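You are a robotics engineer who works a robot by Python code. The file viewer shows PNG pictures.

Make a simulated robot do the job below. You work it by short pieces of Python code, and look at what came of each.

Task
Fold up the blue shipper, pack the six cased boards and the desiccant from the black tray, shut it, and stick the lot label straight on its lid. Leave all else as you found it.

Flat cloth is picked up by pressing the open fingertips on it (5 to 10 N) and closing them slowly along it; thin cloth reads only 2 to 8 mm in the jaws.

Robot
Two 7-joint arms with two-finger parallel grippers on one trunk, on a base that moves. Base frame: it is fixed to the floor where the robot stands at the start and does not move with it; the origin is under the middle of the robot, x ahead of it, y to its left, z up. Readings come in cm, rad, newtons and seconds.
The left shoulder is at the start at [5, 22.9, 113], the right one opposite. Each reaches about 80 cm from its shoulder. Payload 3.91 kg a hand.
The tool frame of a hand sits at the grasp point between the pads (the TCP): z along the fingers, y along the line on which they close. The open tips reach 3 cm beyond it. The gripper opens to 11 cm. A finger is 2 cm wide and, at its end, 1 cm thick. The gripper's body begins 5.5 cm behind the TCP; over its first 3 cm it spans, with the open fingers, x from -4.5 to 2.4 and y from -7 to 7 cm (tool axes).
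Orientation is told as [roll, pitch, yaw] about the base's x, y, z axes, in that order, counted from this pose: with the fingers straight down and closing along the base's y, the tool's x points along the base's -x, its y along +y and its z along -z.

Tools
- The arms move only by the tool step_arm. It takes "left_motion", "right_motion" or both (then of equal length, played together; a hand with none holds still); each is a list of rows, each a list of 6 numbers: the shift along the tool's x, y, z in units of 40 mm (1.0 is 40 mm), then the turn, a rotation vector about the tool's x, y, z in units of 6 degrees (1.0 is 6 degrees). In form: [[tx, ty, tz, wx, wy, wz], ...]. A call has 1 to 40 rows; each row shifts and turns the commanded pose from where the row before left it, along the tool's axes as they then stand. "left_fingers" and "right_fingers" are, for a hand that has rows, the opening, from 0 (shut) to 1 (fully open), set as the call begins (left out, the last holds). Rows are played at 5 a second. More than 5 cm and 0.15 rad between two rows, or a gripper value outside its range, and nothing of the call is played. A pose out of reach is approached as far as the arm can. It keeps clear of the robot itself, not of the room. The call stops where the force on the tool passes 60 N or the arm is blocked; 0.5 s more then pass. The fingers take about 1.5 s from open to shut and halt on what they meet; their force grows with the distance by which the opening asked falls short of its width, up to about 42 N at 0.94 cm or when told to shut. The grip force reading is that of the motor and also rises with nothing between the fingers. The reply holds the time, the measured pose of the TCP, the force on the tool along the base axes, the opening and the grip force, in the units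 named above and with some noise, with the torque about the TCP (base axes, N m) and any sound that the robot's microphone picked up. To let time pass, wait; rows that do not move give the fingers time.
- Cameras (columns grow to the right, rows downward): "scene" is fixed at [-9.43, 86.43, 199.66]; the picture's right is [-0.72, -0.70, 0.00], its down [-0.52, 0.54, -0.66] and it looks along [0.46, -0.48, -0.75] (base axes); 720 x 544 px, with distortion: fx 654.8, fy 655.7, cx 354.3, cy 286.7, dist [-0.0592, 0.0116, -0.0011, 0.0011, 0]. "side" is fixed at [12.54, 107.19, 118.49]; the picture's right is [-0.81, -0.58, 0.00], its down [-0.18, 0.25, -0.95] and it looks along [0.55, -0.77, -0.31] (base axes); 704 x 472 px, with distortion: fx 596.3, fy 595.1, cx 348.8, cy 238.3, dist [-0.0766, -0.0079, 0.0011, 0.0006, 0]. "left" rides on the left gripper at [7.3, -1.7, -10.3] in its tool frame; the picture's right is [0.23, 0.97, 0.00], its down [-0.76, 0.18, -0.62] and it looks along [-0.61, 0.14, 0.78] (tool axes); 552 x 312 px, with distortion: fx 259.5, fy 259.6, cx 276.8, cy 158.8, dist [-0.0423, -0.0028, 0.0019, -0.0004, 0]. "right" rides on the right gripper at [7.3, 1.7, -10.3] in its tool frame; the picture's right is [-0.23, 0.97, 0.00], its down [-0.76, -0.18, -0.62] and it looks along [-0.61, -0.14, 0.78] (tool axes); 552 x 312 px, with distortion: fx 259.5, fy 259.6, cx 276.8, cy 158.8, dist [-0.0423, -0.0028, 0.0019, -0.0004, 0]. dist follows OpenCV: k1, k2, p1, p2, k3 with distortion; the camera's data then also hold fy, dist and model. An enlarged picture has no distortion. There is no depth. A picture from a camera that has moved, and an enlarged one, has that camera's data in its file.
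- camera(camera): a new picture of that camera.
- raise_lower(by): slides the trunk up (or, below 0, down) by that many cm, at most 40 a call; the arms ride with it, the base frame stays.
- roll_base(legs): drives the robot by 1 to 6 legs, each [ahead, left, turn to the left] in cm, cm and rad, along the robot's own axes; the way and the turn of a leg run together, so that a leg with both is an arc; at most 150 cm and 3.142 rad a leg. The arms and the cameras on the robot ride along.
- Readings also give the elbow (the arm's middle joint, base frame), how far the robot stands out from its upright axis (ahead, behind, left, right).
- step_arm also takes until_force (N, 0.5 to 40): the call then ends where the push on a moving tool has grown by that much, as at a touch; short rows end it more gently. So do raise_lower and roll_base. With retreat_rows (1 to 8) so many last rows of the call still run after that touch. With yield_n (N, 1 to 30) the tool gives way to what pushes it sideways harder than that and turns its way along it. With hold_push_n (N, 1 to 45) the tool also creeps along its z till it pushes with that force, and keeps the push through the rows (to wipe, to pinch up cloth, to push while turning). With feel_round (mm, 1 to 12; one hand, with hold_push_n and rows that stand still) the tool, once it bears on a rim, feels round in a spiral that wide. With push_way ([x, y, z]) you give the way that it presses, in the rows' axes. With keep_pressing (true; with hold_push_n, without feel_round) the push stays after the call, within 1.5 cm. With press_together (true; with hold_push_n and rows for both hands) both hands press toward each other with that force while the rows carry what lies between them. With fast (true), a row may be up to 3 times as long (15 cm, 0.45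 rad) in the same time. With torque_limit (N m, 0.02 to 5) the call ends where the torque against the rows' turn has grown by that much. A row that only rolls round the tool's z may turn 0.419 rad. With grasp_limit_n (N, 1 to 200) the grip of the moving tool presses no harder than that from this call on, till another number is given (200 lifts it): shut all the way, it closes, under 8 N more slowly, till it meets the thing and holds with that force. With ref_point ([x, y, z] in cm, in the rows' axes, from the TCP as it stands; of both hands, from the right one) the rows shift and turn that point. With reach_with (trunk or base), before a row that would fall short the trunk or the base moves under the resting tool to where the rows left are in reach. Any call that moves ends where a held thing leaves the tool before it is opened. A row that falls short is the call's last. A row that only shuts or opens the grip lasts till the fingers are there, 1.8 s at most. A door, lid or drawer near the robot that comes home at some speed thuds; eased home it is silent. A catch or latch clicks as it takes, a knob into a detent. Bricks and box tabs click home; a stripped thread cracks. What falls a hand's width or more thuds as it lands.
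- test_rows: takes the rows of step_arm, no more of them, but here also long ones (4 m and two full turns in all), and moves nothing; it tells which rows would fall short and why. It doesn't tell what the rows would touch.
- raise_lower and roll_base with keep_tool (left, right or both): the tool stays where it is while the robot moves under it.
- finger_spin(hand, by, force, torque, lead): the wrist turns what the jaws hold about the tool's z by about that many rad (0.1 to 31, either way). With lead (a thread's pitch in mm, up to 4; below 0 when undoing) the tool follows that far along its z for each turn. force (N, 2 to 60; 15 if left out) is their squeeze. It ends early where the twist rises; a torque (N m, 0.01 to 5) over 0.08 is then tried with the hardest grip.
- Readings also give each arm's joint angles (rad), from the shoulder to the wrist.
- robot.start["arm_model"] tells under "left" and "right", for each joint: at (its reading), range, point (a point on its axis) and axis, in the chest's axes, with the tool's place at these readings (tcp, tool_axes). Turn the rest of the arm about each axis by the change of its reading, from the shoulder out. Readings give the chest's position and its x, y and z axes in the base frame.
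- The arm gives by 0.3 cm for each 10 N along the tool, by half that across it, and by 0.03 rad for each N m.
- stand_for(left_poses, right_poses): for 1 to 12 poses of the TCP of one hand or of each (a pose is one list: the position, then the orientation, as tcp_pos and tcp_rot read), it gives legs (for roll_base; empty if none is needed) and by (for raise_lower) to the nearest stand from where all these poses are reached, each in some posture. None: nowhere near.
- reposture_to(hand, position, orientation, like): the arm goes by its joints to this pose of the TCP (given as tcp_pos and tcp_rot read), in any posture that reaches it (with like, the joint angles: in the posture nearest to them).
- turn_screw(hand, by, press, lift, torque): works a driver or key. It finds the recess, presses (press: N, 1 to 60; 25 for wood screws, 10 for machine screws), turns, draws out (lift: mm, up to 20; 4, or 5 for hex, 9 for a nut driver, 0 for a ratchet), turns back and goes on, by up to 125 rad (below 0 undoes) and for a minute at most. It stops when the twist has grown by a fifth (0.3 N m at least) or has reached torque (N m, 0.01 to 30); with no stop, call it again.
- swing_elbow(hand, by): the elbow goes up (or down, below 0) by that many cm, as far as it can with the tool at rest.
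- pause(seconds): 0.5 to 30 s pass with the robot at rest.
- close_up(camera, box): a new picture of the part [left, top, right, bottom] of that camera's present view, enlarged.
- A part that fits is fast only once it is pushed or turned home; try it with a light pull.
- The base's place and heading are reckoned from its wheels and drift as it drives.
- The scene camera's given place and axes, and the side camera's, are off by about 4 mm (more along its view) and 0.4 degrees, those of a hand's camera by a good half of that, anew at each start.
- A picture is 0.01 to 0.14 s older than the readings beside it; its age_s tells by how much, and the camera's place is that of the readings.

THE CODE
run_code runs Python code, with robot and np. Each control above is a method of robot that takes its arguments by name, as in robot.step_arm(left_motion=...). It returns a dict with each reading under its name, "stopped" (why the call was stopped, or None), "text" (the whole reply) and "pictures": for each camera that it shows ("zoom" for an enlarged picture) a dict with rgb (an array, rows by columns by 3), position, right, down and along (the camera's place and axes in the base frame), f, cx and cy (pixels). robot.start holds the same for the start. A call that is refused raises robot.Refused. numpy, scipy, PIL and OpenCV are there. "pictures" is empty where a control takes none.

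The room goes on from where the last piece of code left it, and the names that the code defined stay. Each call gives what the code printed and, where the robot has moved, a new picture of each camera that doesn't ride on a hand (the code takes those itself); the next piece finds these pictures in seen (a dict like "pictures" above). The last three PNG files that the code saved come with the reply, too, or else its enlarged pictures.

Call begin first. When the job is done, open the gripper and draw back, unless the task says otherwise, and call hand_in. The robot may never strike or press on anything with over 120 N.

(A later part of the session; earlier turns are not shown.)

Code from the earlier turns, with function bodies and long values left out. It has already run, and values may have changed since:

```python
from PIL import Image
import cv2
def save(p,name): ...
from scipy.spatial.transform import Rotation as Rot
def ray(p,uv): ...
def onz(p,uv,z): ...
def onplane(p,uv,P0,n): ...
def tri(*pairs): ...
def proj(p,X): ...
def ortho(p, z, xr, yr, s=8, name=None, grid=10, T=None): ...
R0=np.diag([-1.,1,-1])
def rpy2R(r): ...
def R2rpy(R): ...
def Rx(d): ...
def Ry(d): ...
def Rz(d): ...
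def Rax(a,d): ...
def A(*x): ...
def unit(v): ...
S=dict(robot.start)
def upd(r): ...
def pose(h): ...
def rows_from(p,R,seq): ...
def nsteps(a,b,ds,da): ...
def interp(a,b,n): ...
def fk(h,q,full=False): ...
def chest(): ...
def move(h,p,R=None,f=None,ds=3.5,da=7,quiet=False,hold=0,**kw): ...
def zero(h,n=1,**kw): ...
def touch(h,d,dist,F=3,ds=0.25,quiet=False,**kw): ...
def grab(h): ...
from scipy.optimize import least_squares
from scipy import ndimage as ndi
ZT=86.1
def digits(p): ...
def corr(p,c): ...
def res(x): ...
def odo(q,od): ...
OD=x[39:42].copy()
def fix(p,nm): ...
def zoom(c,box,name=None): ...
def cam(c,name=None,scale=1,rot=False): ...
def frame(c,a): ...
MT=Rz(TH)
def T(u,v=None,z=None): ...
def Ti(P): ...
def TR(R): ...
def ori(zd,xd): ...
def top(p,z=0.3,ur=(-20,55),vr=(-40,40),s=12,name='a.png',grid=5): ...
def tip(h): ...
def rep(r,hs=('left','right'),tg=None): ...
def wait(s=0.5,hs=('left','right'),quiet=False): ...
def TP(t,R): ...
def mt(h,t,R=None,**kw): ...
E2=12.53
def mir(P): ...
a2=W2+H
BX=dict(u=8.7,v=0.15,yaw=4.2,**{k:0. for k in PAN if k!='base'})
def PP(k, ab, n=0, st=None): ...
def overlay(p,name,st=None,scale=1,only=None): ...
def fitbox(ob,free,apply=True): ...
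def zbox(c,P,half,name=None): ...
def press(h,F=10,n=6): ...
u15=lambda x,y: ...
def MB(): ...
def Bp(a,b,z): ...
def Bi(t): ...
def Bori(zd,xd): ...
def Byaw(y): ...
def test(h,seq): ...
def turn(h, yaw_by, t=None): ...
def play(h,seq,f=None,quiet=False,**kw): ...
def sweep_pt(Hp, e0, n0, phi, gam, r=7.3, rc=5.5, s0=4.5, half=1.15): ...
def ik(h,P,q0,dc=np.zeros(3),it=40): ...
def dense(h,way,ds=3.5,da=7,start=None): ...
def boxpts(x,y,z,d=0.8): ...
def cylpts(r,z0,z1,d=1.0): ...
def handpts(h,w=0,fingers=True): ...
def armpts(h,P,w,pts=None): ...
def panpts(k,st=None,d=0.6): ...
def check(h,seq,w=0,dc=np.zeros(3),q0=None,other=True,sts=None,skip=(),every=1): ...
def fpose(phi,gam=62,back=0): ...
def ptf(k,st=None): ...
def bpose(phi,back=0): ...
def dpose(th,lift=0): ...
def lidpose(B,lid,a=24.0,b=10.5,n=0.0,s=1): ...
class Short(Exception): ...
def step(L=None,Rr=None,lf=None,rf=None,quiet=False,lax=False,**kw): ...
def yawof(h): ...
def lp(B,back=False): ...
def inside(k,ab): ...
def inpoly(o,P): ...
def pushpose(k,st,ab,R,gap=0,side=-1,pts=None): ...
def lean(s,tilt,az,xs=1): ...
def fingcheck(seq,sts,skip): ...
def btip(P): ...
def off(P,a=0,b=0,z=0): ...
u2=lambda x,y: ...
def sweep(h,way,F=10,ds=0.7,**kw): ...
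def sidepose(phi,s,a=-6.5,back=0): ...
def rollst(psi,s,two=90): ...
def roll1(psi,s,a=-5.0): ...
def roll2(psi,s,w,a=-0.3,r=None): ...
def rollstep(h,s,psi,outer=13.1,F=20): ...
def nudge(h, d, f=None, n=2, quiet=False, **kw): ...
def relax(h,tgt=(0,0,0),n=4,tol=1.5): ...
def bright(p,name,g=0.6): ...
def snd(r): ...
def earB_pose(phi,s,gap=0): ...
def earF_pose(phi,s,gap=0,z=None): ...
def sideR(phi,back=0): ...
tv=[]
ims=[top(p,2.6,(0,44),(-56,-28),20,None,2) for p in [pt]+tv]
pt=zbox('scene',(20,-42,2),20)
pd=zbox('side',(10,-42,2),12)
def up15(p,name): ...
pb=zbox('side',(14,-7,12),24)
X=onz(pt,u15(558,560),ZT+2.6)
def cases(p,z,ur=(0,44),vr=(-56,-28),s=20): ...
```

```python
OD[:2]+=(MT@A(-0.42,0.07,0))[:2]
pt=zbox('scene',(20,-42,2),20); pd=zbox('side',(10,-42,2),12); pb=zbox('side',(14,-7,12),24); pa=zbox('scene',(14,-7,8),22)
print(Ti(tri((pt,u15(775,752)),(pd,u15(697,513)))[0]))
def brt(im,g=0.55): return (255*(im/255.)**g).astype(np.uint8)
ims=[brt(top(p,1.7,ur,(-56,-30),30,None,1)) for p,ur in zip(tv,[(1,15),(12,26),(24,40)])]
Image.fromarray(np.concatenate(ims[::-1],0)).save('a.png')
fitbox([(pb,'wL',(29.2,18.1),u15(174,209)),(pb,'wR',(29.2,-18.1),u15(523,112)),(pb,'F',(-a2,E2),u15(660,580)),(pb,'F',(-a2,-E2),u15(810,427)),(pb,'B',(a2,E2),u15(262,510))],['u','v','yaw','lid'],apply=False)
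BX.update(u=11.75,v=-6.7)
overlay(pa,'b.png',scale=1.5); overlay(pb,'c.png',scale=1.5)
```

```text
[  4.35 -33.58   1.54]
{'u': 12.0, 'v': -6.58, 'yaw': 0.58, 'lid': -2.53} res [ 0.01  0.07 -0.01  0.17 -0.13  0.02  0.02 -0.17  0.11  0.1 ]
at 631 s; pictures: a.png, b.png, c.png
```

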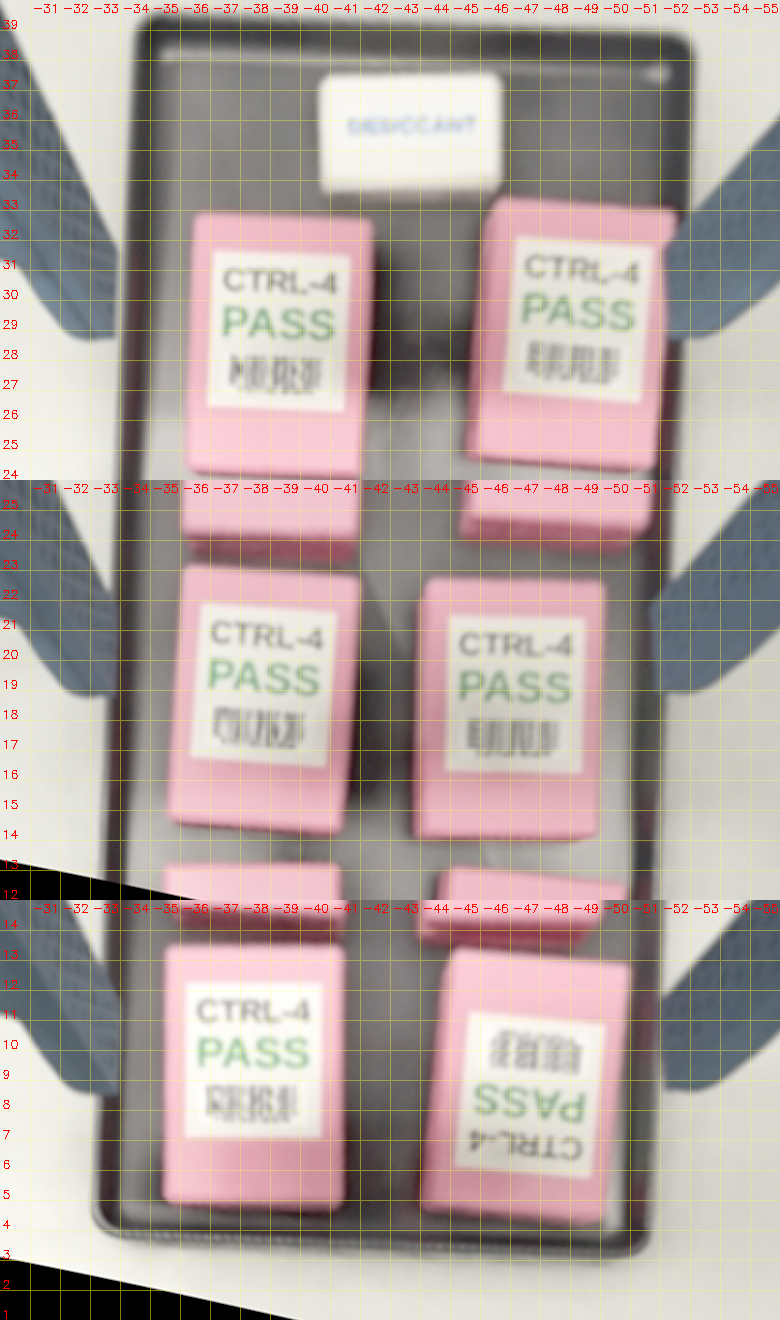

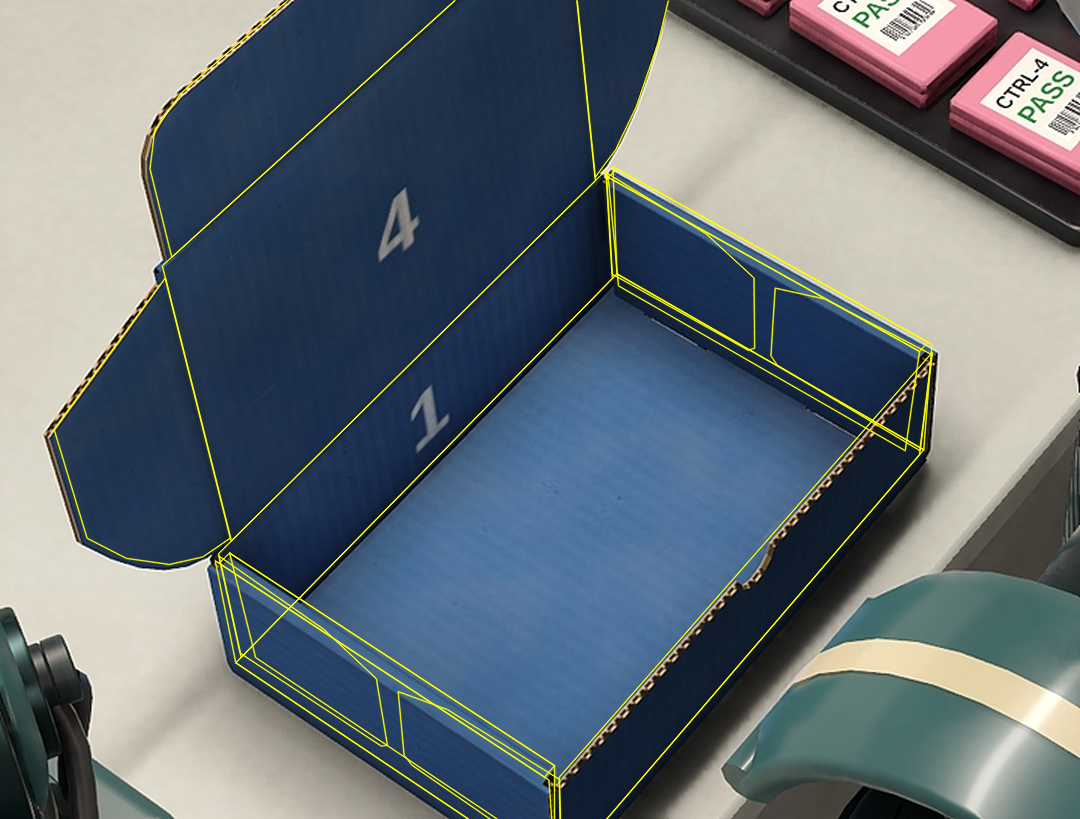

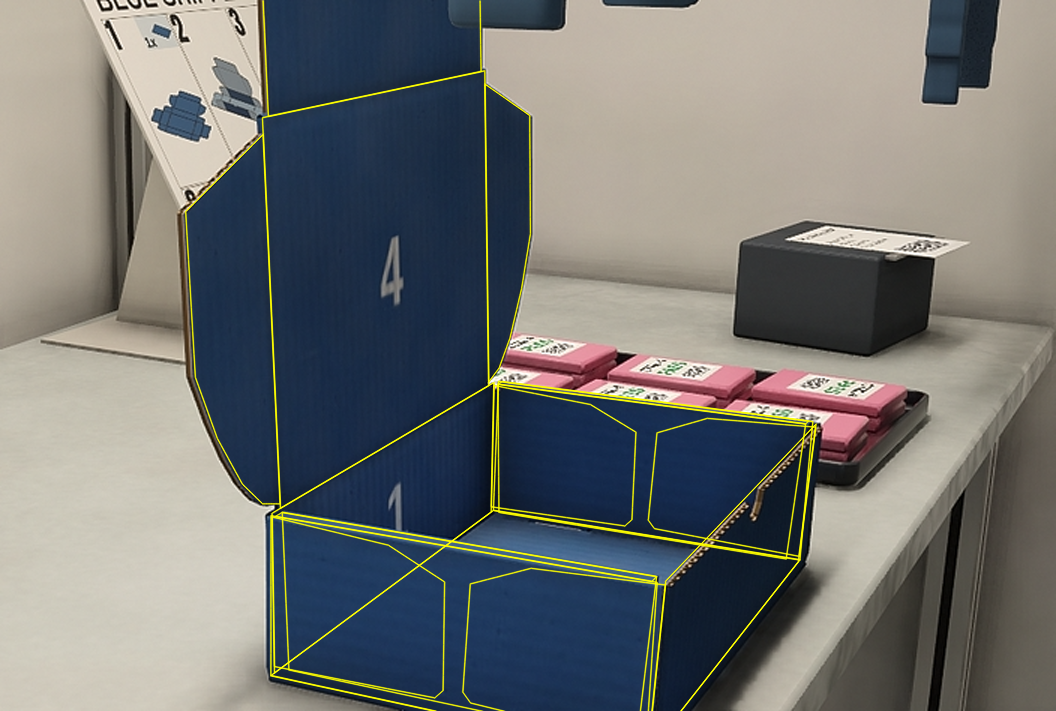

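```python
BX.update(u=11.8,v=-6.45,yaw=0.6,B=89,lid=-2.5)
def fine(h,t,R=None,tol=0.12,n=3):
    R=pose(h)[1] if R is None else R
    for i in range(n):
        p,Q=pose(h); P=TP(np.array(t,float),R); e=P[0]-p
        if np.linalg.norm(e)<tol and Rot.from_matrix(Q.T@R).magnitude()<0.008: break
        upd(robot.step_arm(**{h+'_motion':rows_from(p,Q,[P])+[[0]*6]}))
    return tip(h)-np.array(t)
def grip(h,f,n=4,**kw):
    r=upd(robot.step_arm(**{h+'_motion':[[0]*6]*n,h+'_fingers':f},**kw)); return r
def pick(u,v,yaw,w,z=1.0,look=None):
    R=TR(Rz(yaw)@R0)
    play('right',dense('right',[TP(A(u,v,9),R),TP(A(u,v,3.3),R)],ds=2.5,da=6),f=w/11,quiet=True)
    e=fine('right',(u,v,3.2),R); print('above, error',e)
    if look: cam('right',look,2)
    r=touch('right',(0,0,-1),tip('right')[2]-z,F=4,ds=0.25,quiet=True)
    if r.get('stopped'): rep(r,['right']); raise Short('touched early')
    grip('right',0,6,grasp_limit_n=18); rep(zero('right',1),['right'])
def place(a,b,yaw,z,wopen,dz=0.7):
    R=Byaw(yaw); t=tip('right')
    way=[TP(A(t[0],t[1],11.5),pose('right')[1]),TP(A(Bp(a,b,0)[0],min(t[1],-38),11.5),R),TP(Bp(a,b,11.5),R),TP(Bp(a,b,z+dz+2.2),R)]
    r=play('right',dense('right',way[:1],ds=1.2)+dense('right',way[1:],ds=2.2,da=6,start=way[0]),quiet=True)
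    if r.get('stopped'): raise Short('stopped')
    e=fine('right',Bp(a,b,z+dz+2.2),R); print('in box, error',e,'w',S['right_grip_width'])
    r=touch('right',(0,0,-1),3,F=2.5,ds=0.15,quiet=True); print('set down at',btip(pose('right')),'expected z',z+dz,bool(r.get('stopped')))
    if abs(tip('right')[2]-z-dz)>0.5: raise Short('height')
    grip('right',wopen/11,3)
    r=play('right',dense('right',[off(pose('right'),0,0,11.5-tip('right')[2])],ds=1),quiet=True)
def back_to_tray(yaw):
    play('right',dense('right',[TP(A(12,-38,11.5),pose('right')[1]),TP(A(12,-40,11.5),TR(Rz(yaw)@R0))],ds=3,da=7),quiet=True)
pick(8.92,-38.6,0,6.7,look='a.png')
place(0.8,6.6,0,0.3,6.5)
cam('right','b.png',2); zbox('scene',(14,-20,4),30,'c.png');
```

```text
above, error [-0.05 -0.08 -0.11]
R tip [  8.92 -38.42   0.98] z [ 0.  0. -1.] F [-0.8 -0.4 -0.8] w 5.71 15.3 
in box, error [ 0.13 -0.03 -0.11] w 5.71
set down at [0.89 6.72 1.83] expected z 1.0 True
Traceback (most recent call last):
  File "code78", line 33, in <module>
    place(0.8,6.6,0,0.3,6.5)
    ~~~~~^^^^^^^^^^^^^^^^^^^
  File "code78", line 27, in place
    if abs(tip('right')[2]-z-dz)>0.5: raise Short('height')
                                      ^^^^^^^^^^^^^^^^^^^^^
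Short: height
at 652 s; pictures: scene, side, a.png
```

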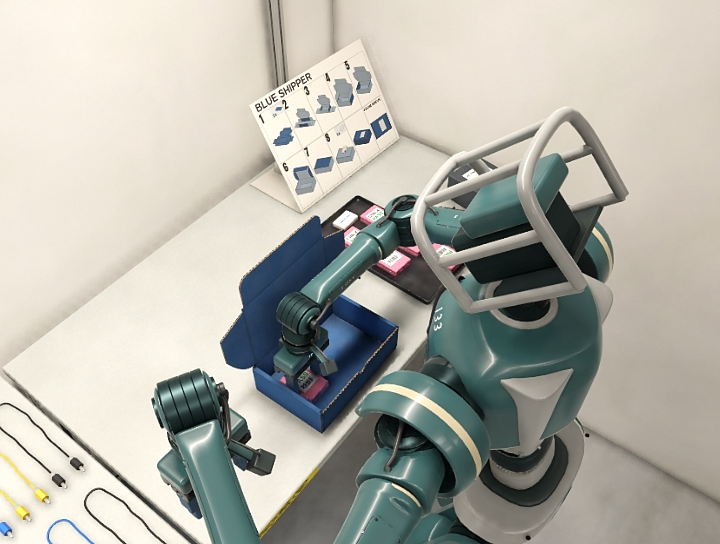

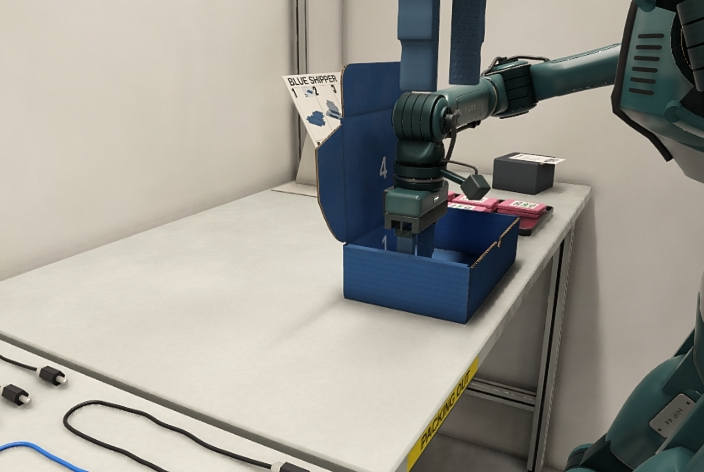

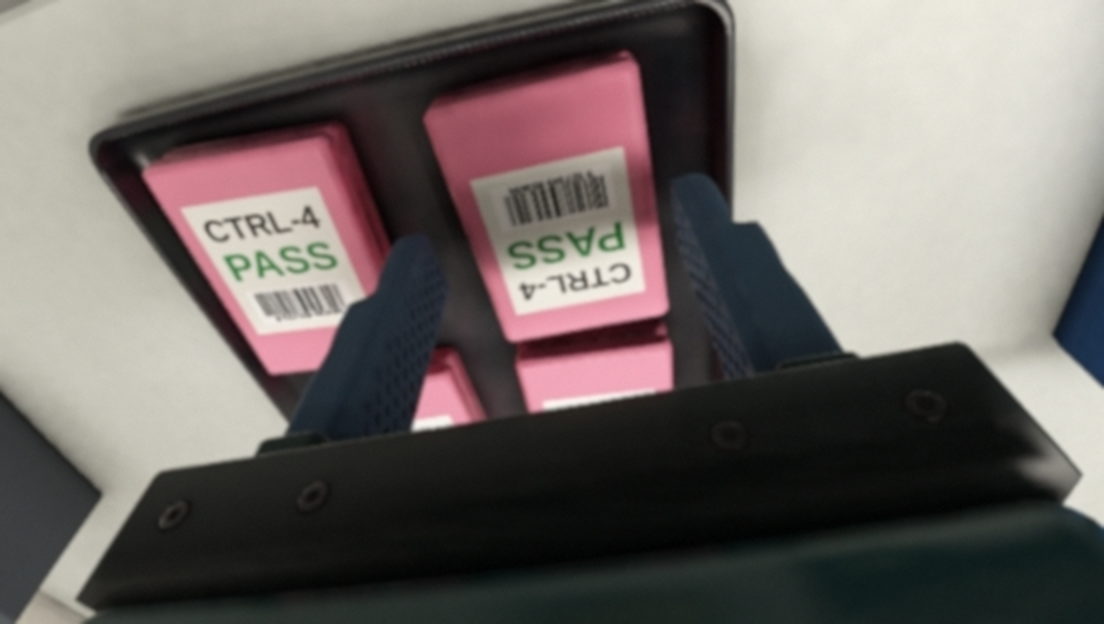

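```python
wait(0.8,['right']); cam('right','a.png',2); zbox('scene',(12,0,4),12,'b.png')
r=touch('right',(0,0,-1),1.2,F=3.5,ds=0.12); wait(0.6,['right'])
```

```text
R tip [12.57  0.32  1.83] meanF [0.   0.1  0.19] M [-0.05  0.01  0.  ] w 5.71
R tip [12.61  0.31  1.83] z [ 0.01  0.   -1.  ] F [-0.7  0.7  0.7] w 5.71 15.1  err [ 0.04 -0.01  1.2 ] 0.0deg
  STOPPED: stopped in row 3 (right hand): the force on the tool changed by as much as was asked; the commanded pose now lies on the row's line, as far along as t
  R tip [12.61  0.31  1.83] meanF [-0.15  0.47  0.93] M [-0.   -0.03  0.01] w 5.71
at 654 s; pictures: scene, side, a.png, b.png
```

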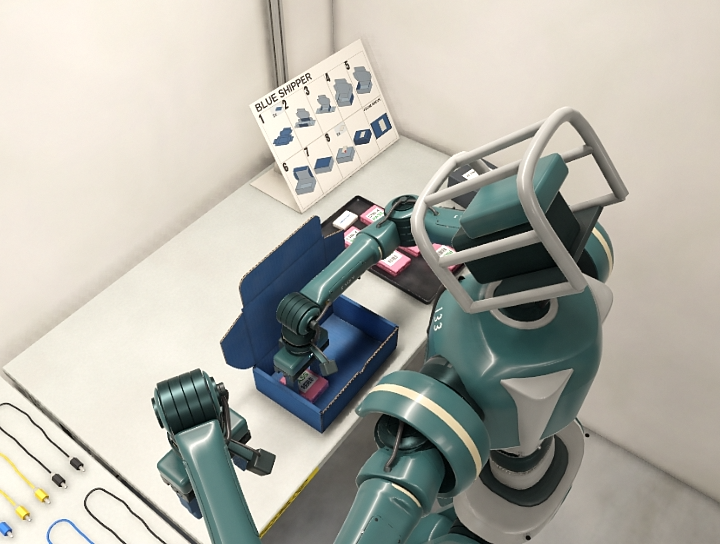

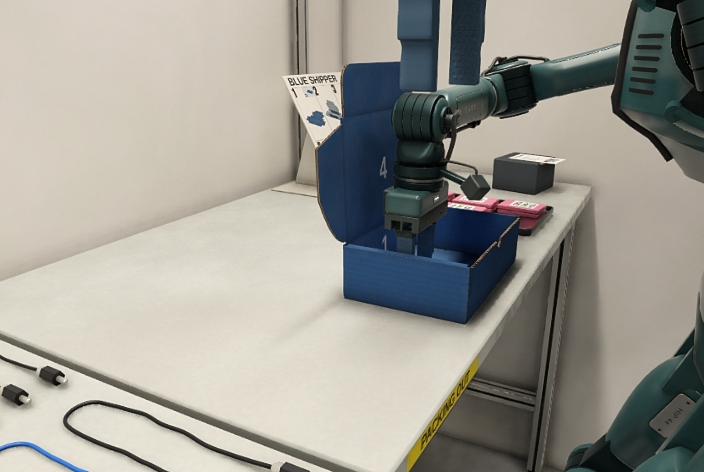

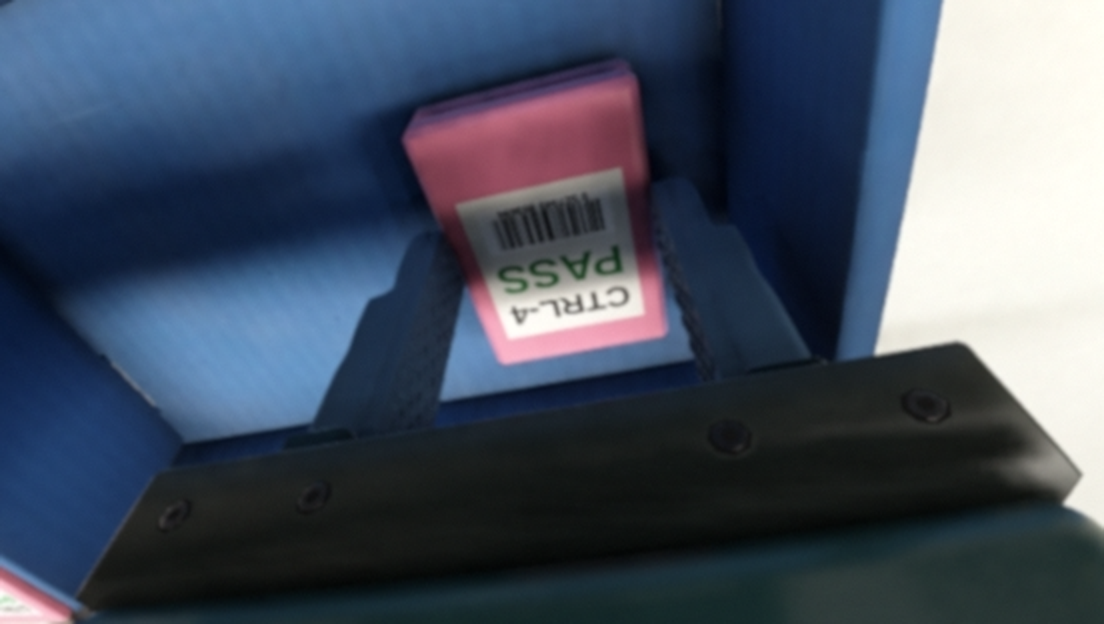

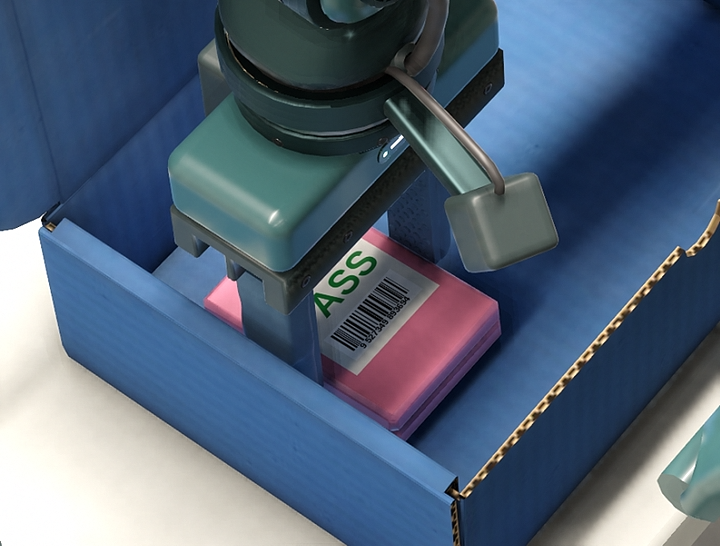

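```python
pr=cam('right')
def rectpose(p,uvs,W,Hh,x0):
    # corners in order: far-left, far-right, near-right, near-left (table axes)
    L=np.array([(Hh/2,W/2,0),(Hh/2,-W/2,0),(-Hh/2,-W/2,0),(-Hh/2,W/2,0)])
    f=lambda x:(proj(p,T(L@Rot.from_euler('xyz',x[3:],degrees=True).as_matrix().T+x[:3]))-np.array(uvs)).ravel()
    s=least_squares(f,x0); return s.x,s.fun.round(1)
print(rectpose(pr,[u2(644,317),u2(510,339),u2(457,204),u2(620,168)],4.38,4.98,np.r_[13,0,3,0,0,0]))
bright(zbox('side',(12,4,8),9),'a.png',0.7)
nudge('right',(0,0,-0.15)); print(np.array(S['right_moment'])@MT)
nudge('right',(0,0,-0.1)); print(np.array(S['right_moment'])@MT)
nudge('right',(0,0,0.25));
```

```text
(array([13.34,  0.29,  2.32,  1.2 ,  0.22,  0.82]), array([ 0.2, -0.2, -0.1,  0.2,  0. , -0.2, -0.1,  0.3]))
nudge (0, 0, -0.15) tip [0.73 6.73 1.82] F [-0.   0.2  0.1] w 5.71 15.3 None []
[-0.01 -0.05  0.01]
nudge (0, 0, -0.1) tip [0.73 6.72 1.8 ] F [-0.3  0.5  2.1] w 5.71 15.1 None []
[-0.05 -0.1   0.01]
nudge (0, 0, 0.25) tip [0.83 6.82 1.96] F [-0.2 -0.2 -0.6] w 5.71 14.7 None []
at 657 s; pictures: scene, side, a.png
```

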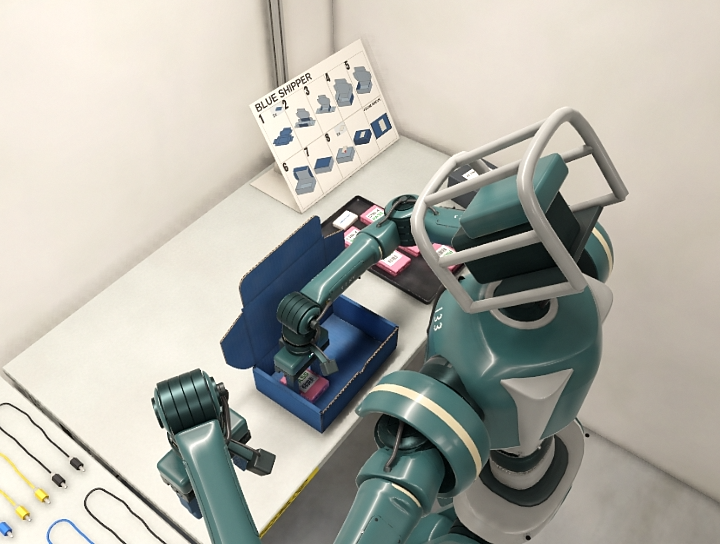

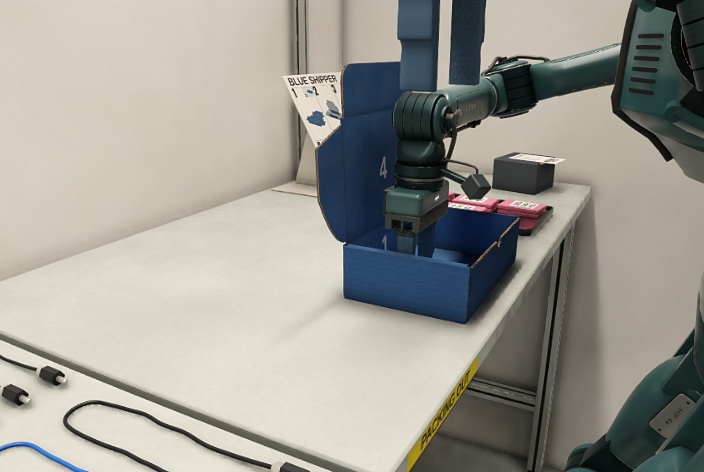

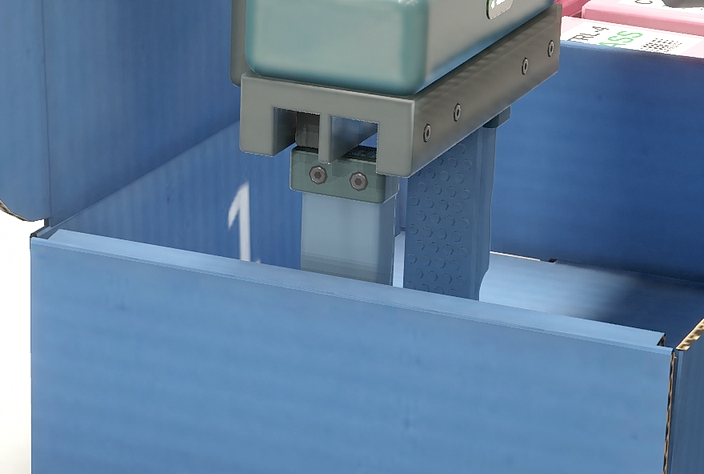

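```python
touch('right',(0,0,-1),0.6,F=3,ds=0.1,quiet=True)
grip('right',6.5/11,3)
play('right',dense('right',[off(pose('right'),0,0,11.5-tip('right')[2])],ds=1),quiet=True)
back_to_tray(0)
def labelpose(p,x0):
    # find the white label near its predicted place, return its pose (table frame)
    L=np.array([(2.49,2.19,0),(2.49,-2.19,0),(-2.49,-2.19,0),(-2.49,2.19,0)])
    uv0=proj(p,T(L@Rz(x0[5]).T+x0[:3])); im=np.asarray(p['rgb']).astype(float)
    im=cv2.resize(im,None,fx=2,fy=2,interpolation=cv2.INTER_CUBIC); r,g,b=im[...,0],im[...,1],im[...,2]
    m=(g>0.78*r)&(b<1.25*r)&(r>70); m=ndi.binary_fill_holes(m); m=ndi.binary_opening(m,iterations=3); lab,n=ndi.label(m)
    c=((uv0.mean(0)+.5)*2).astype(int); k=lab[c[1],c[0]]
    cnt=max(cv2.findContours((lab==k).astype(np.uint8),cv2.RETR_EXTERNAL,cv2.CHAIN_APPROX_NONE)[0],key=len)[:,0,:]
    P=np.array([Ti(onz(p,(q+.5)/2-.5,ZT+x0[2]))[:2] for q in cnt[::3]],np.float32)
    (cx,cy),(w,h),an=cv2.minAreaRect(P); sc=np.sqrt(4.38*4.98/(w*h)); cz=Ti(p['position'])
    return (cz+(A(cx,cy,x0[2])-cz)*sc).round(2),round((an+45)%90-45,1),round(w,2),round(h,2)
def pick(u,v,yaw,w,z=0.75,look=None,N=30):
    R=TR(Rz(yaw)@R0)
    play('right',dense('right',[TP(A(u,v,9),R),TP(A(u,v,3.3),R)],ds=2.5,da=6),f=w/11,quiet=True)
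    e=fine('right',(u,v,3.2),R); print('above, error',e)
    if look: cam('right',look,2)
    r=touch('right',(0,0,-1),tip('right')[2]-z,F=4,ds=0.25,quiet=True)
    if r.get('stopped'): rep(r,['right']); raise Short('touched early')
    grip('right',0,7,grasp_limit_n=N); rep(zero('right',2),['right'])
pick(28.15,-39.33,-2.2,6.7,look='a.png')
print(labelpose(cam('right'),np.r_[28.7,-39.3,2.35,0,0,-2]))
for dz in (0.5,1,3):
    play('right',dense('right',[off(pose('right'),0,0,dz)],ds=0.4),quiet=True); wait(0.6,['right'])
    t=tip('right'); print(labelpose(cam('right','b.png',2),np.r_[t[0]+.55,t[1],t[2]+1.5,0,0,-2]))
```

```text
above, error [ 0.08  0.01 -0.05]
R tip [ 28.04 -39.34   0.87] z [ 0.  0. -1.] F [ 0.8 -0.4  0.4] w 5.68 27.3 
(array([ 28.48, -39.27,   2.38]), -2.0, 4.38, 5.0)
  R tip [ 28.09 -39.31   1.19] meanF [ 0.11 -0.29 -0.77] M [-0.01  0.01  0.02] w 5.68
(array([ 28.59, -39.25,   2.74]), -1.8, 4.4, 5.0)
  R tip [ 28.15 -39.5    2.15] meanF [-0.04  0.33 -0.57] M [0.06 0.01 0.  ] w 5.68
(array([ 28.7 , -39.42,   3.88]), -2.0, 4.46, 5.09)
  R tip [ 28.19 -39.57   5.3 ] meanF [ 0.22 -0.03 -0.38] M [ 0.    0.   -0.01] w 5.68
(array([ 28.59, -39.28,   6.93]), -2.0, 4.42, 5.05)
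at 680 s; pictures: scene, side, a.png, b.png
```

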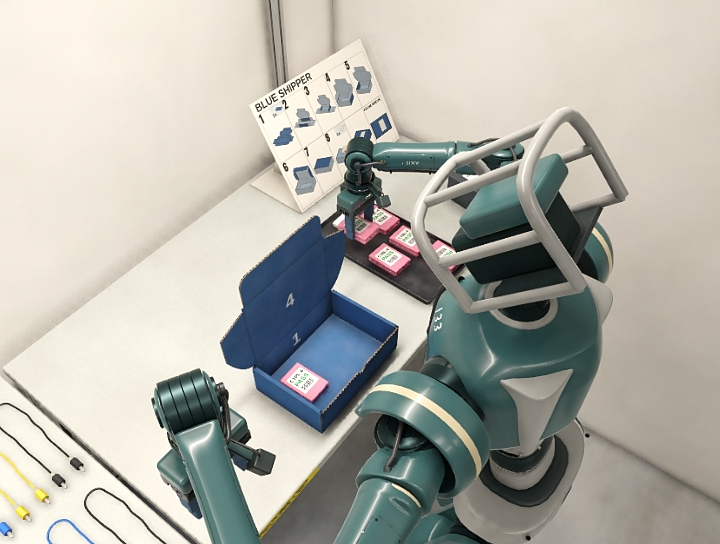

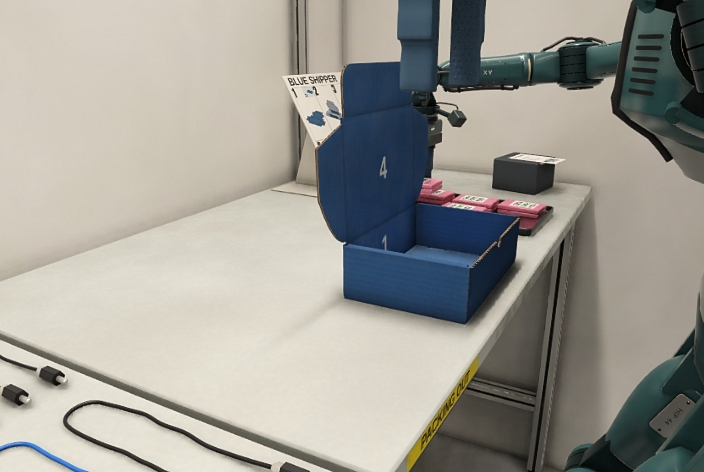

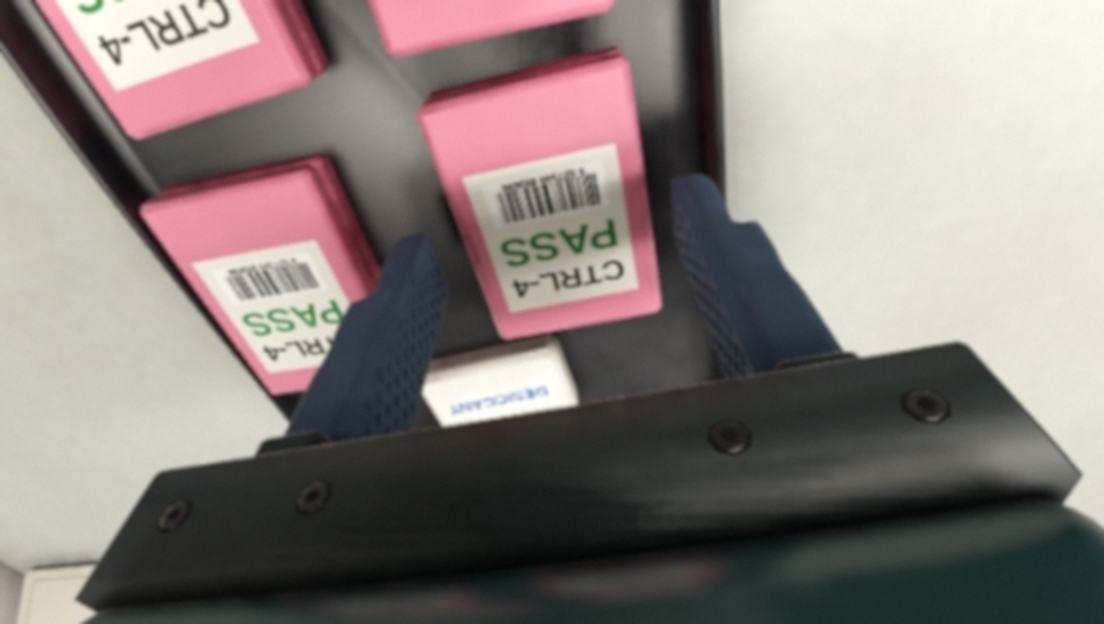

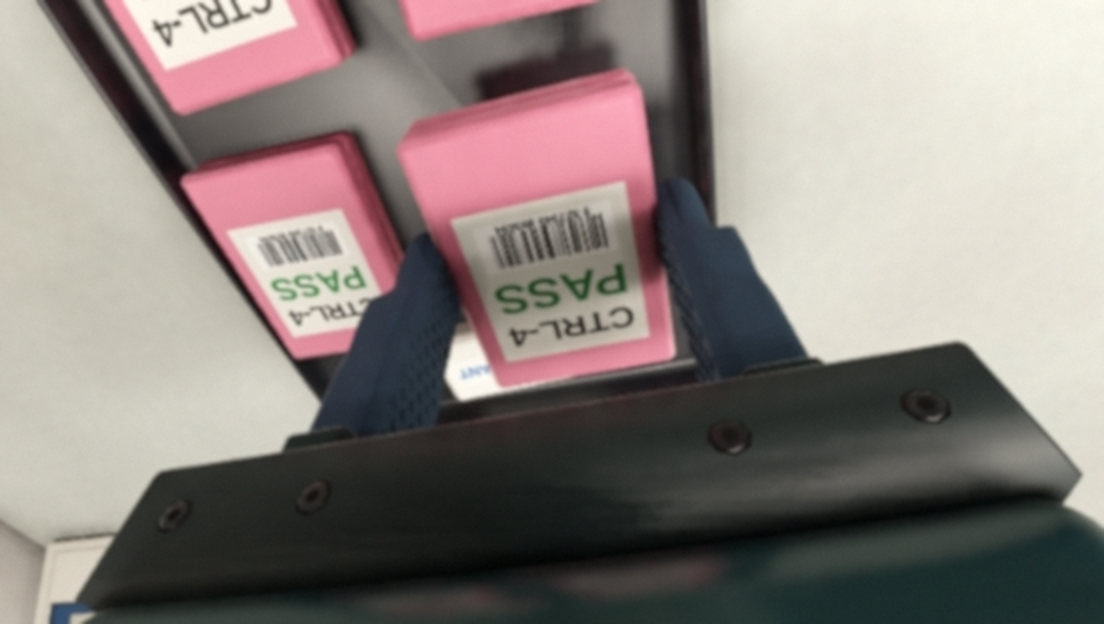

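```python
def place(a,b,yaw,z,wopen,dz=0.5,lab=(0.55,0)):
    R=Byaw(yaw); t=tip('right')
    way=[TP(A(t[0],t[1],11.5),pose('right')[1]),TP(A(Bp(a,b,0)[0],min(t[1],-38),11.5),R),TP(Bp(a,b,11.5),R),TP(Bp(a,b,z+dz+2.2),R)]
    r=play('right',dense('right',way[:1],ds=1.2)+dense('right',way[1:3],ds=2,da=6,start=way[0]),quiet=True)
    if r.get('stopped'): raise Short('stopped')
    if lab:
        wait(0.4,quiet=True); t=tip('right')
        try: print('label rel tip',labelpose(cam('right'),np.r_[t[0]+lab[0],t[1]+lab[1],t[2]+1.5,0,0,0])[0]-t)
        except Exception as e: print('no label',e)
    r=play('right',dense('right',way[3:],ds=1),quiet=True,until_force=5)
    if r.get('stopped'): rep(r,['right']); raise Short('stopped')
    e=fine('right',Bp(a,b,z+dz+2.2),R); print('in box, error',e,'w',S['right_grip_width'])
    r=touch('right',(0,0,-1),3,F=3,ds=0.15,quiet=True); print('set down at',btip(pose('right')),'expected z',z+dz,bool(r.get('stopped')))
    if abs(tip('right')[2]-z-dz)>0.5: raise Short('height')
    grip('right',wopen/11,3)
    r=play('right',dense('right',[off(pose('right'),0,0,11.5-tip('right')[2])],ds=1),quiet=True)
place(0.8,-6.6,0,0.3,6.5)
back_to_tray(0)
mt('right',A(17,-42,9),TR(R0),f=1); wait(0.5,quiet=True); pr=cam('right')
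print(cases(pr,2.35))
zbox('scene',(14,-20,4),30,'c.png');
```

```text
Traceback (most recent call last):
  File "code82", line 18, in <module>
    place(0.8,-6.6,0,0.3,6.5)
    ~~~~~^^^^^^^^^^^^^^^^^^^^
  File "code82", line 8, in place
    wait(0.4,quiet=True); t=tip('right')
    ~~~~^^^^^^^^^^^^^^^^
  File "code15", line 21, in wait
    r=upd(robot.pause(seconds=s))
          ~~~~~~~~~~~^^^^^^^^^^^
Refused: 0.4 is not a number from 0.5 to 30
at 686 s; pictures: scene, side
```

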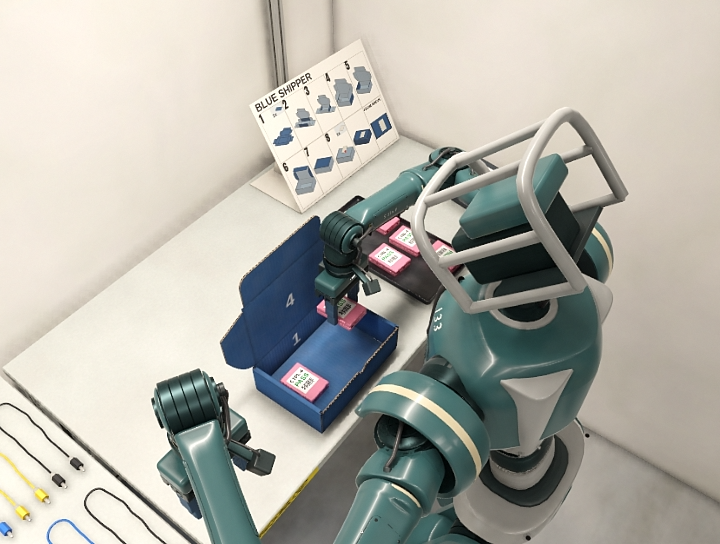

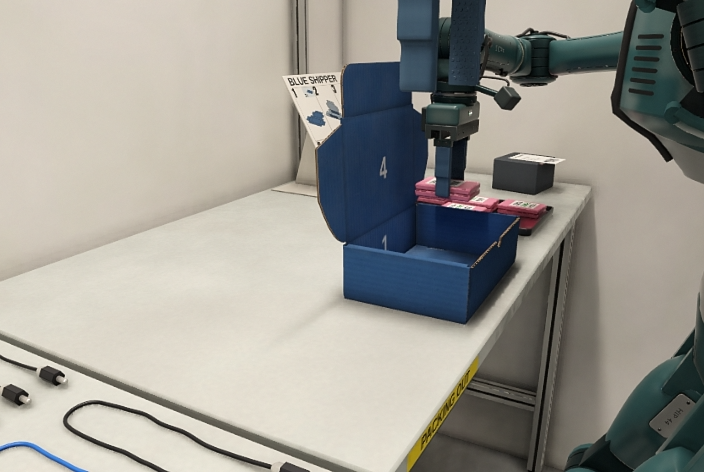

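```python
def carry(a,b,yaw):
    R=Byaw(yaw); t=tip('right')
    way=[TP(A(t[0],t[1],11.5),pose('right')[1]),TP(A(Bp(a,b,0)[0],min(t[1],-38),11.5),R),TP(Bp(a,b,11.5),R)]
    r=play('right',dense('right',way[:1],ds=0.8)+dense('right',way[1:],ds=2,da=6,start=way[0]),quiet=True)
    if r.get('stopped'): raise Short('stopped')
def lower(a,b,yaw,z,wopen,dz=0.5,lab=(0.55,0)):
    R=Byaw(yaw)
    if lab:
        wait(0.5,quiet=True); t=tip('right')
        try: print('label rel tip',labelpose(cam('right'),np.r_[t[0]+lab[0],t[1]+lab[1],t[2]+1.5,0,0,0])[0]-t)
        except Exception as e: print('no label',e)
    r=play('right',dense('right',[TP(Bp(a,b,z+dz+2.8),R)],ds=1),quiet=True,until_force=5)
    if r.get('stopped'): rep(r,['right']); raise Short('stopped')
    e=fine('right',Bp(a,b,z+dz+2.6),R); print('in box, error',e,'w',S['right_grip_width'])
    r=touch('right',(0,0,-1),3.4,F=3,ds=0.15,quiet=True); print('set down at',btip(pose('right')),'expected z',z+dz,bool(r.get('stopped')))
    if abs(tip('right')[2]-z-dz)>0.5: raise Short('height')
    grip('right',wopen/11,3)
    r=play('right',dense('right',[off(pose('right'),0,0,11.5-tip('right')[2])],ds=1),quiet=True)
lower(0.8,-6.6,0,0.3,6.5)
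back_to_tray(0)
mt('right',A(16,-42,11),TR(Ry(5)@R0),f=1); wait(0.5,quiet=True); pr=cam('right')
print(cases(pr,2.35))
zbox('scene',(14,-20,4),30,'c.png');
```

```text
label rel tip [0.42 0.19 1.63]
in box, error [ 0.01 -0.04 -0.02] w 5.68
set down at [ 0.75 -6.46  0.79] expected z 0.8 True
R tip [ 16.14 -42.18  11.06] z [-0.09 -0.   -1.  ] F [-0.3  0.1 -0.1] w 10.99 0.1  err [ 0.14 -0.18  0.06] 0.2deg
[(25.67, -54.07, -2.3, 3.58, 10.18), (28.66, -48.9, -4.6, 4.33, 4.48), (27.05, -33.49, 25.6, 4.04, 9.24), (19.08, -38.89, -4.1, 4.41, 5.02), (18.76, -47.03, -1.2, 4.4, 4.96)]
at 703 s; pictures: scene, side, c.png
```

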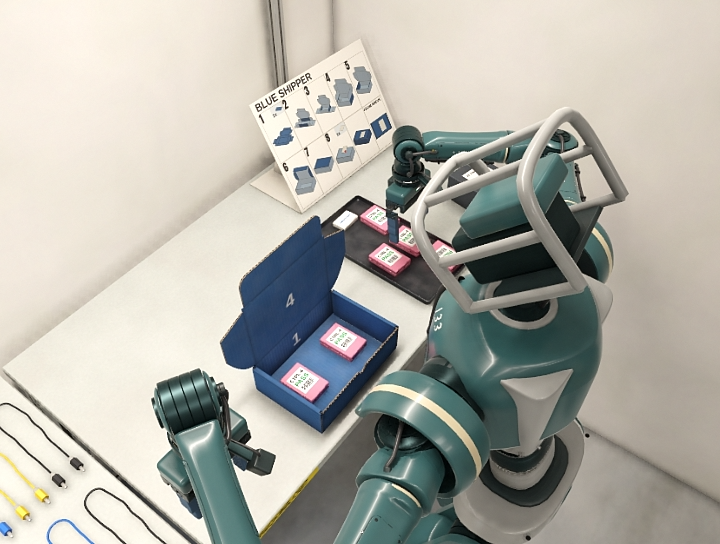

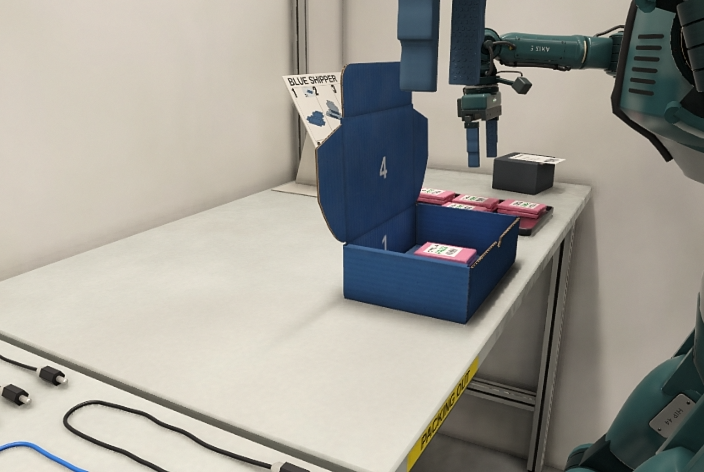

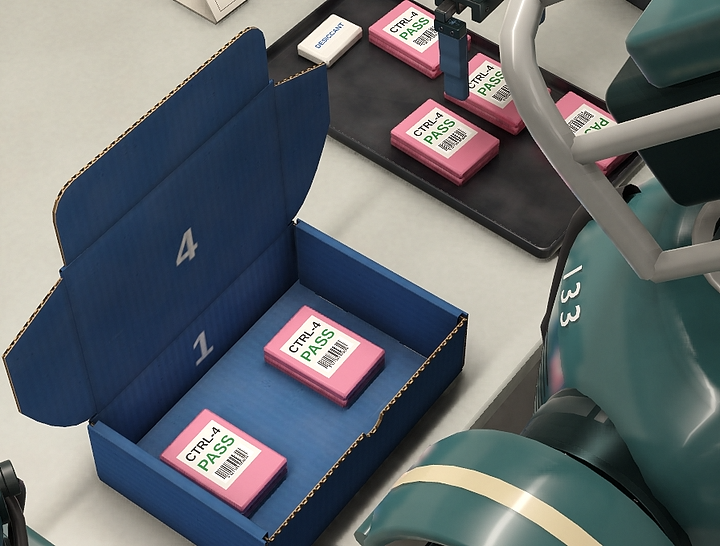

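```python
way=[TP(A(14,-42,11),TR(Rz(-94)@R0)),TP(A(18.5,-38.85,3),TR(Rz(-94)@R0))]
check('right',dense('right',way),w=9.6)
play('right',dense('right',way[:1]),quiet=True)
pick(18.48,-38.85,-94.1,9.6,look='a.png')
carry(0.7,0.12,-90); lower(0.7,0.12,-90,0.3,9.2)
zbox('scene',(12,-6,4),18,'c.png');
```

```text
right 17 {'err': (0.0, 16), 'ang': (0.0, 16), 'marg': (0.33, 0, 6), 'other': (42.7, 16), 'table': (3.0, 16), 'body': (4.5, 16, 'wR')} q [ 1.23  1.06 -1.43  1.8  -1.77  1.45 -0.77]
above, error [ 0.09 -0.08  0.09]
R tip [ 18.58 -38.71   0.64] z [ 0.01  0.   -1.  ] F [-0.5  0.4  0.1] w 8.29 24.4 
STOPPED stopped in row 12 (right hand): the held thing left the tool; the commanded pose is now the measured one
Traceback (most recent call last):
  File "code84", line 6, in <module>
    carry(0.7,0.12,-90); lower(0.7,0.12,-90,0.3,9.2)
    ~~~~~^^^^^^^^^^^^^^
  File "code83", line 6, in carry
    if r.get('stopped'): raise Short('stopped')
                         ^^^^^^^^^^^^^^^^^^^^^^
Short: stopped
at 718 s; pictures: scene, side, a.png
```

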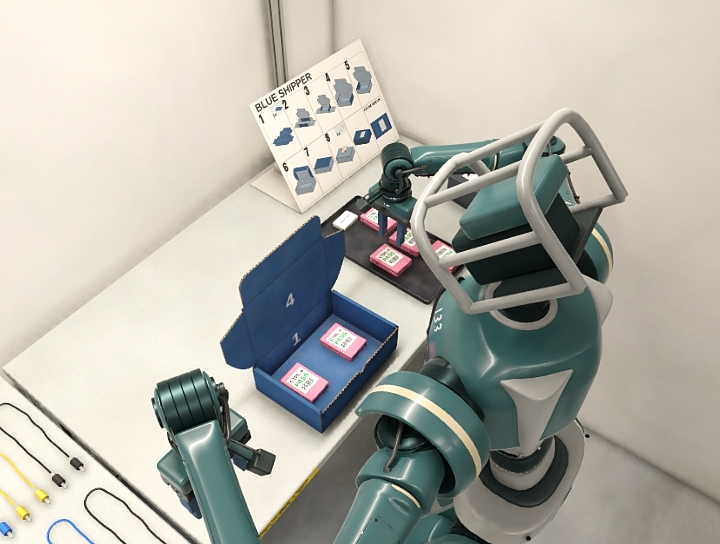

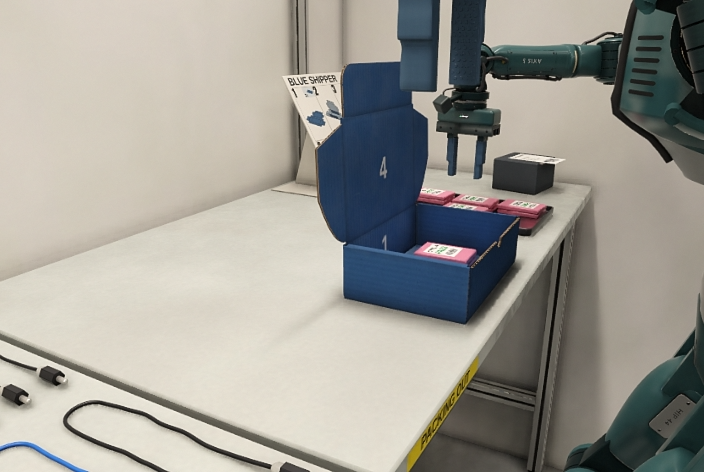

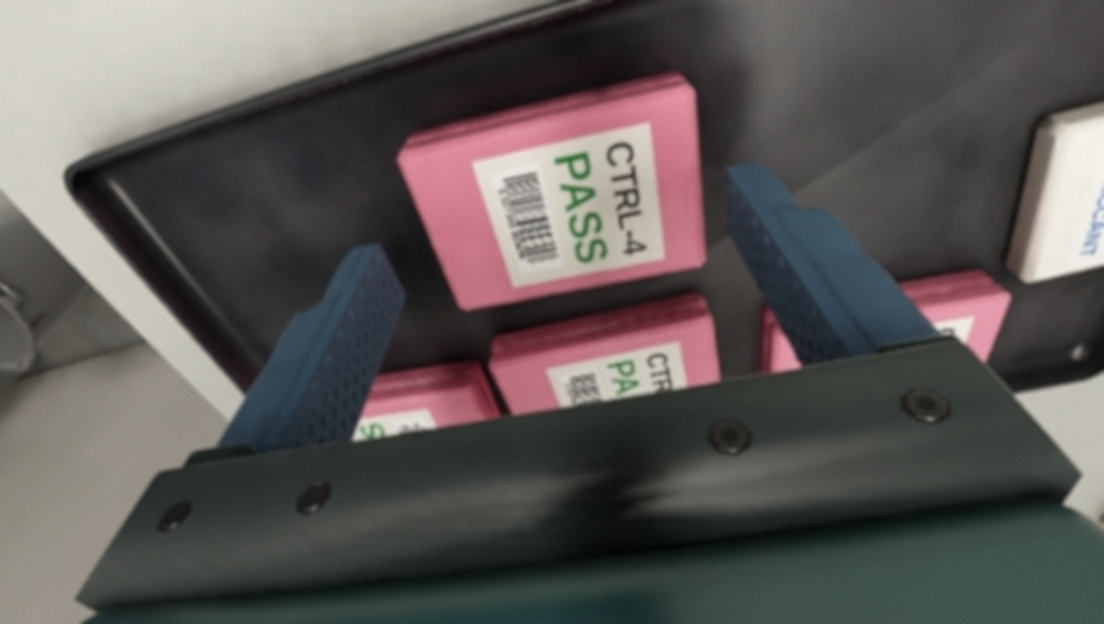

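```python
print(S['text']); print(tip('right'))
wait(0.5,['right'])
pr=cam('right','a.png',2); print(cases(pr,2.35)); zbox('scene',(18,-42,2),14,'c.png');
```

```text
t: 717.6
left_tcp_pos: [30.46, 71.82, 119.02]
left_tcp_rot: [0.001, 0.0, 0.119]
left_ft_force: [0.1, 0.5, 0.8]
left_moment: [-0.02, -0.02, -0.01]
left_grip_width: 7.51
left_grip_force: 0.2
left_joint angles: [1.222, 1.826, -0.602, 2.173, -1.107, 2.023, -2.641]
left_elbow: [4.86, 79.69, 124.21]
right_tcp_pos: [59.73, 2.17, 97.55]
right_tcp_rot: [0.012, 0.0, -1.527]
right_ft_force: [0.0, -0.1, -0.8]
right_moment: [-0.02, 0.02, 0.04]
right_grip_width: 4.27
right_grip_force: 0.0
right_joint angles: [1.323, 1.084, -1.382, 1.843, -1.696, 1.562, -0.749]
right_elbow: [38.41, -19.55, 116.92]
right joints allow a turn about the tool's z of: [3.665, -2.269]
trunk travel left (down, up): [-42.3, 8.0]
robot x, y, heading: [12.12, 27.4, 0.115]
stands out: [50.1, 29.5, 59.8, 56.0]
chest position: [12.11, 27.17, 120.36]
chest axes: [[0.9932, 0.1162, 0.0], [-0.1162, 0.9932, 0.0], [0.0, 0.0, 1.0]]
stopped in row 12 (right hand): the held thing left the tool; the commanded pose is now the measured one
[ 18.63 -38.85   8.45]
  R tip [ 18.63 -38.85   8.46] meanF [ 0.05 -0.16  0.18] M [-0.03  0.01 -0.04] w 0.0
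[(35.08, -43.03, 1.3, 3.85, 6.13), (29.17, -48.93, -4.4, 4.51, 5.06), (18.85, -38.91, -4.0, 4.43, 5.02), (8.37, -47.59, -5.2, 4.5, 5.17)]
at 719 s; pictures: scene, side, a.png, c.png
```

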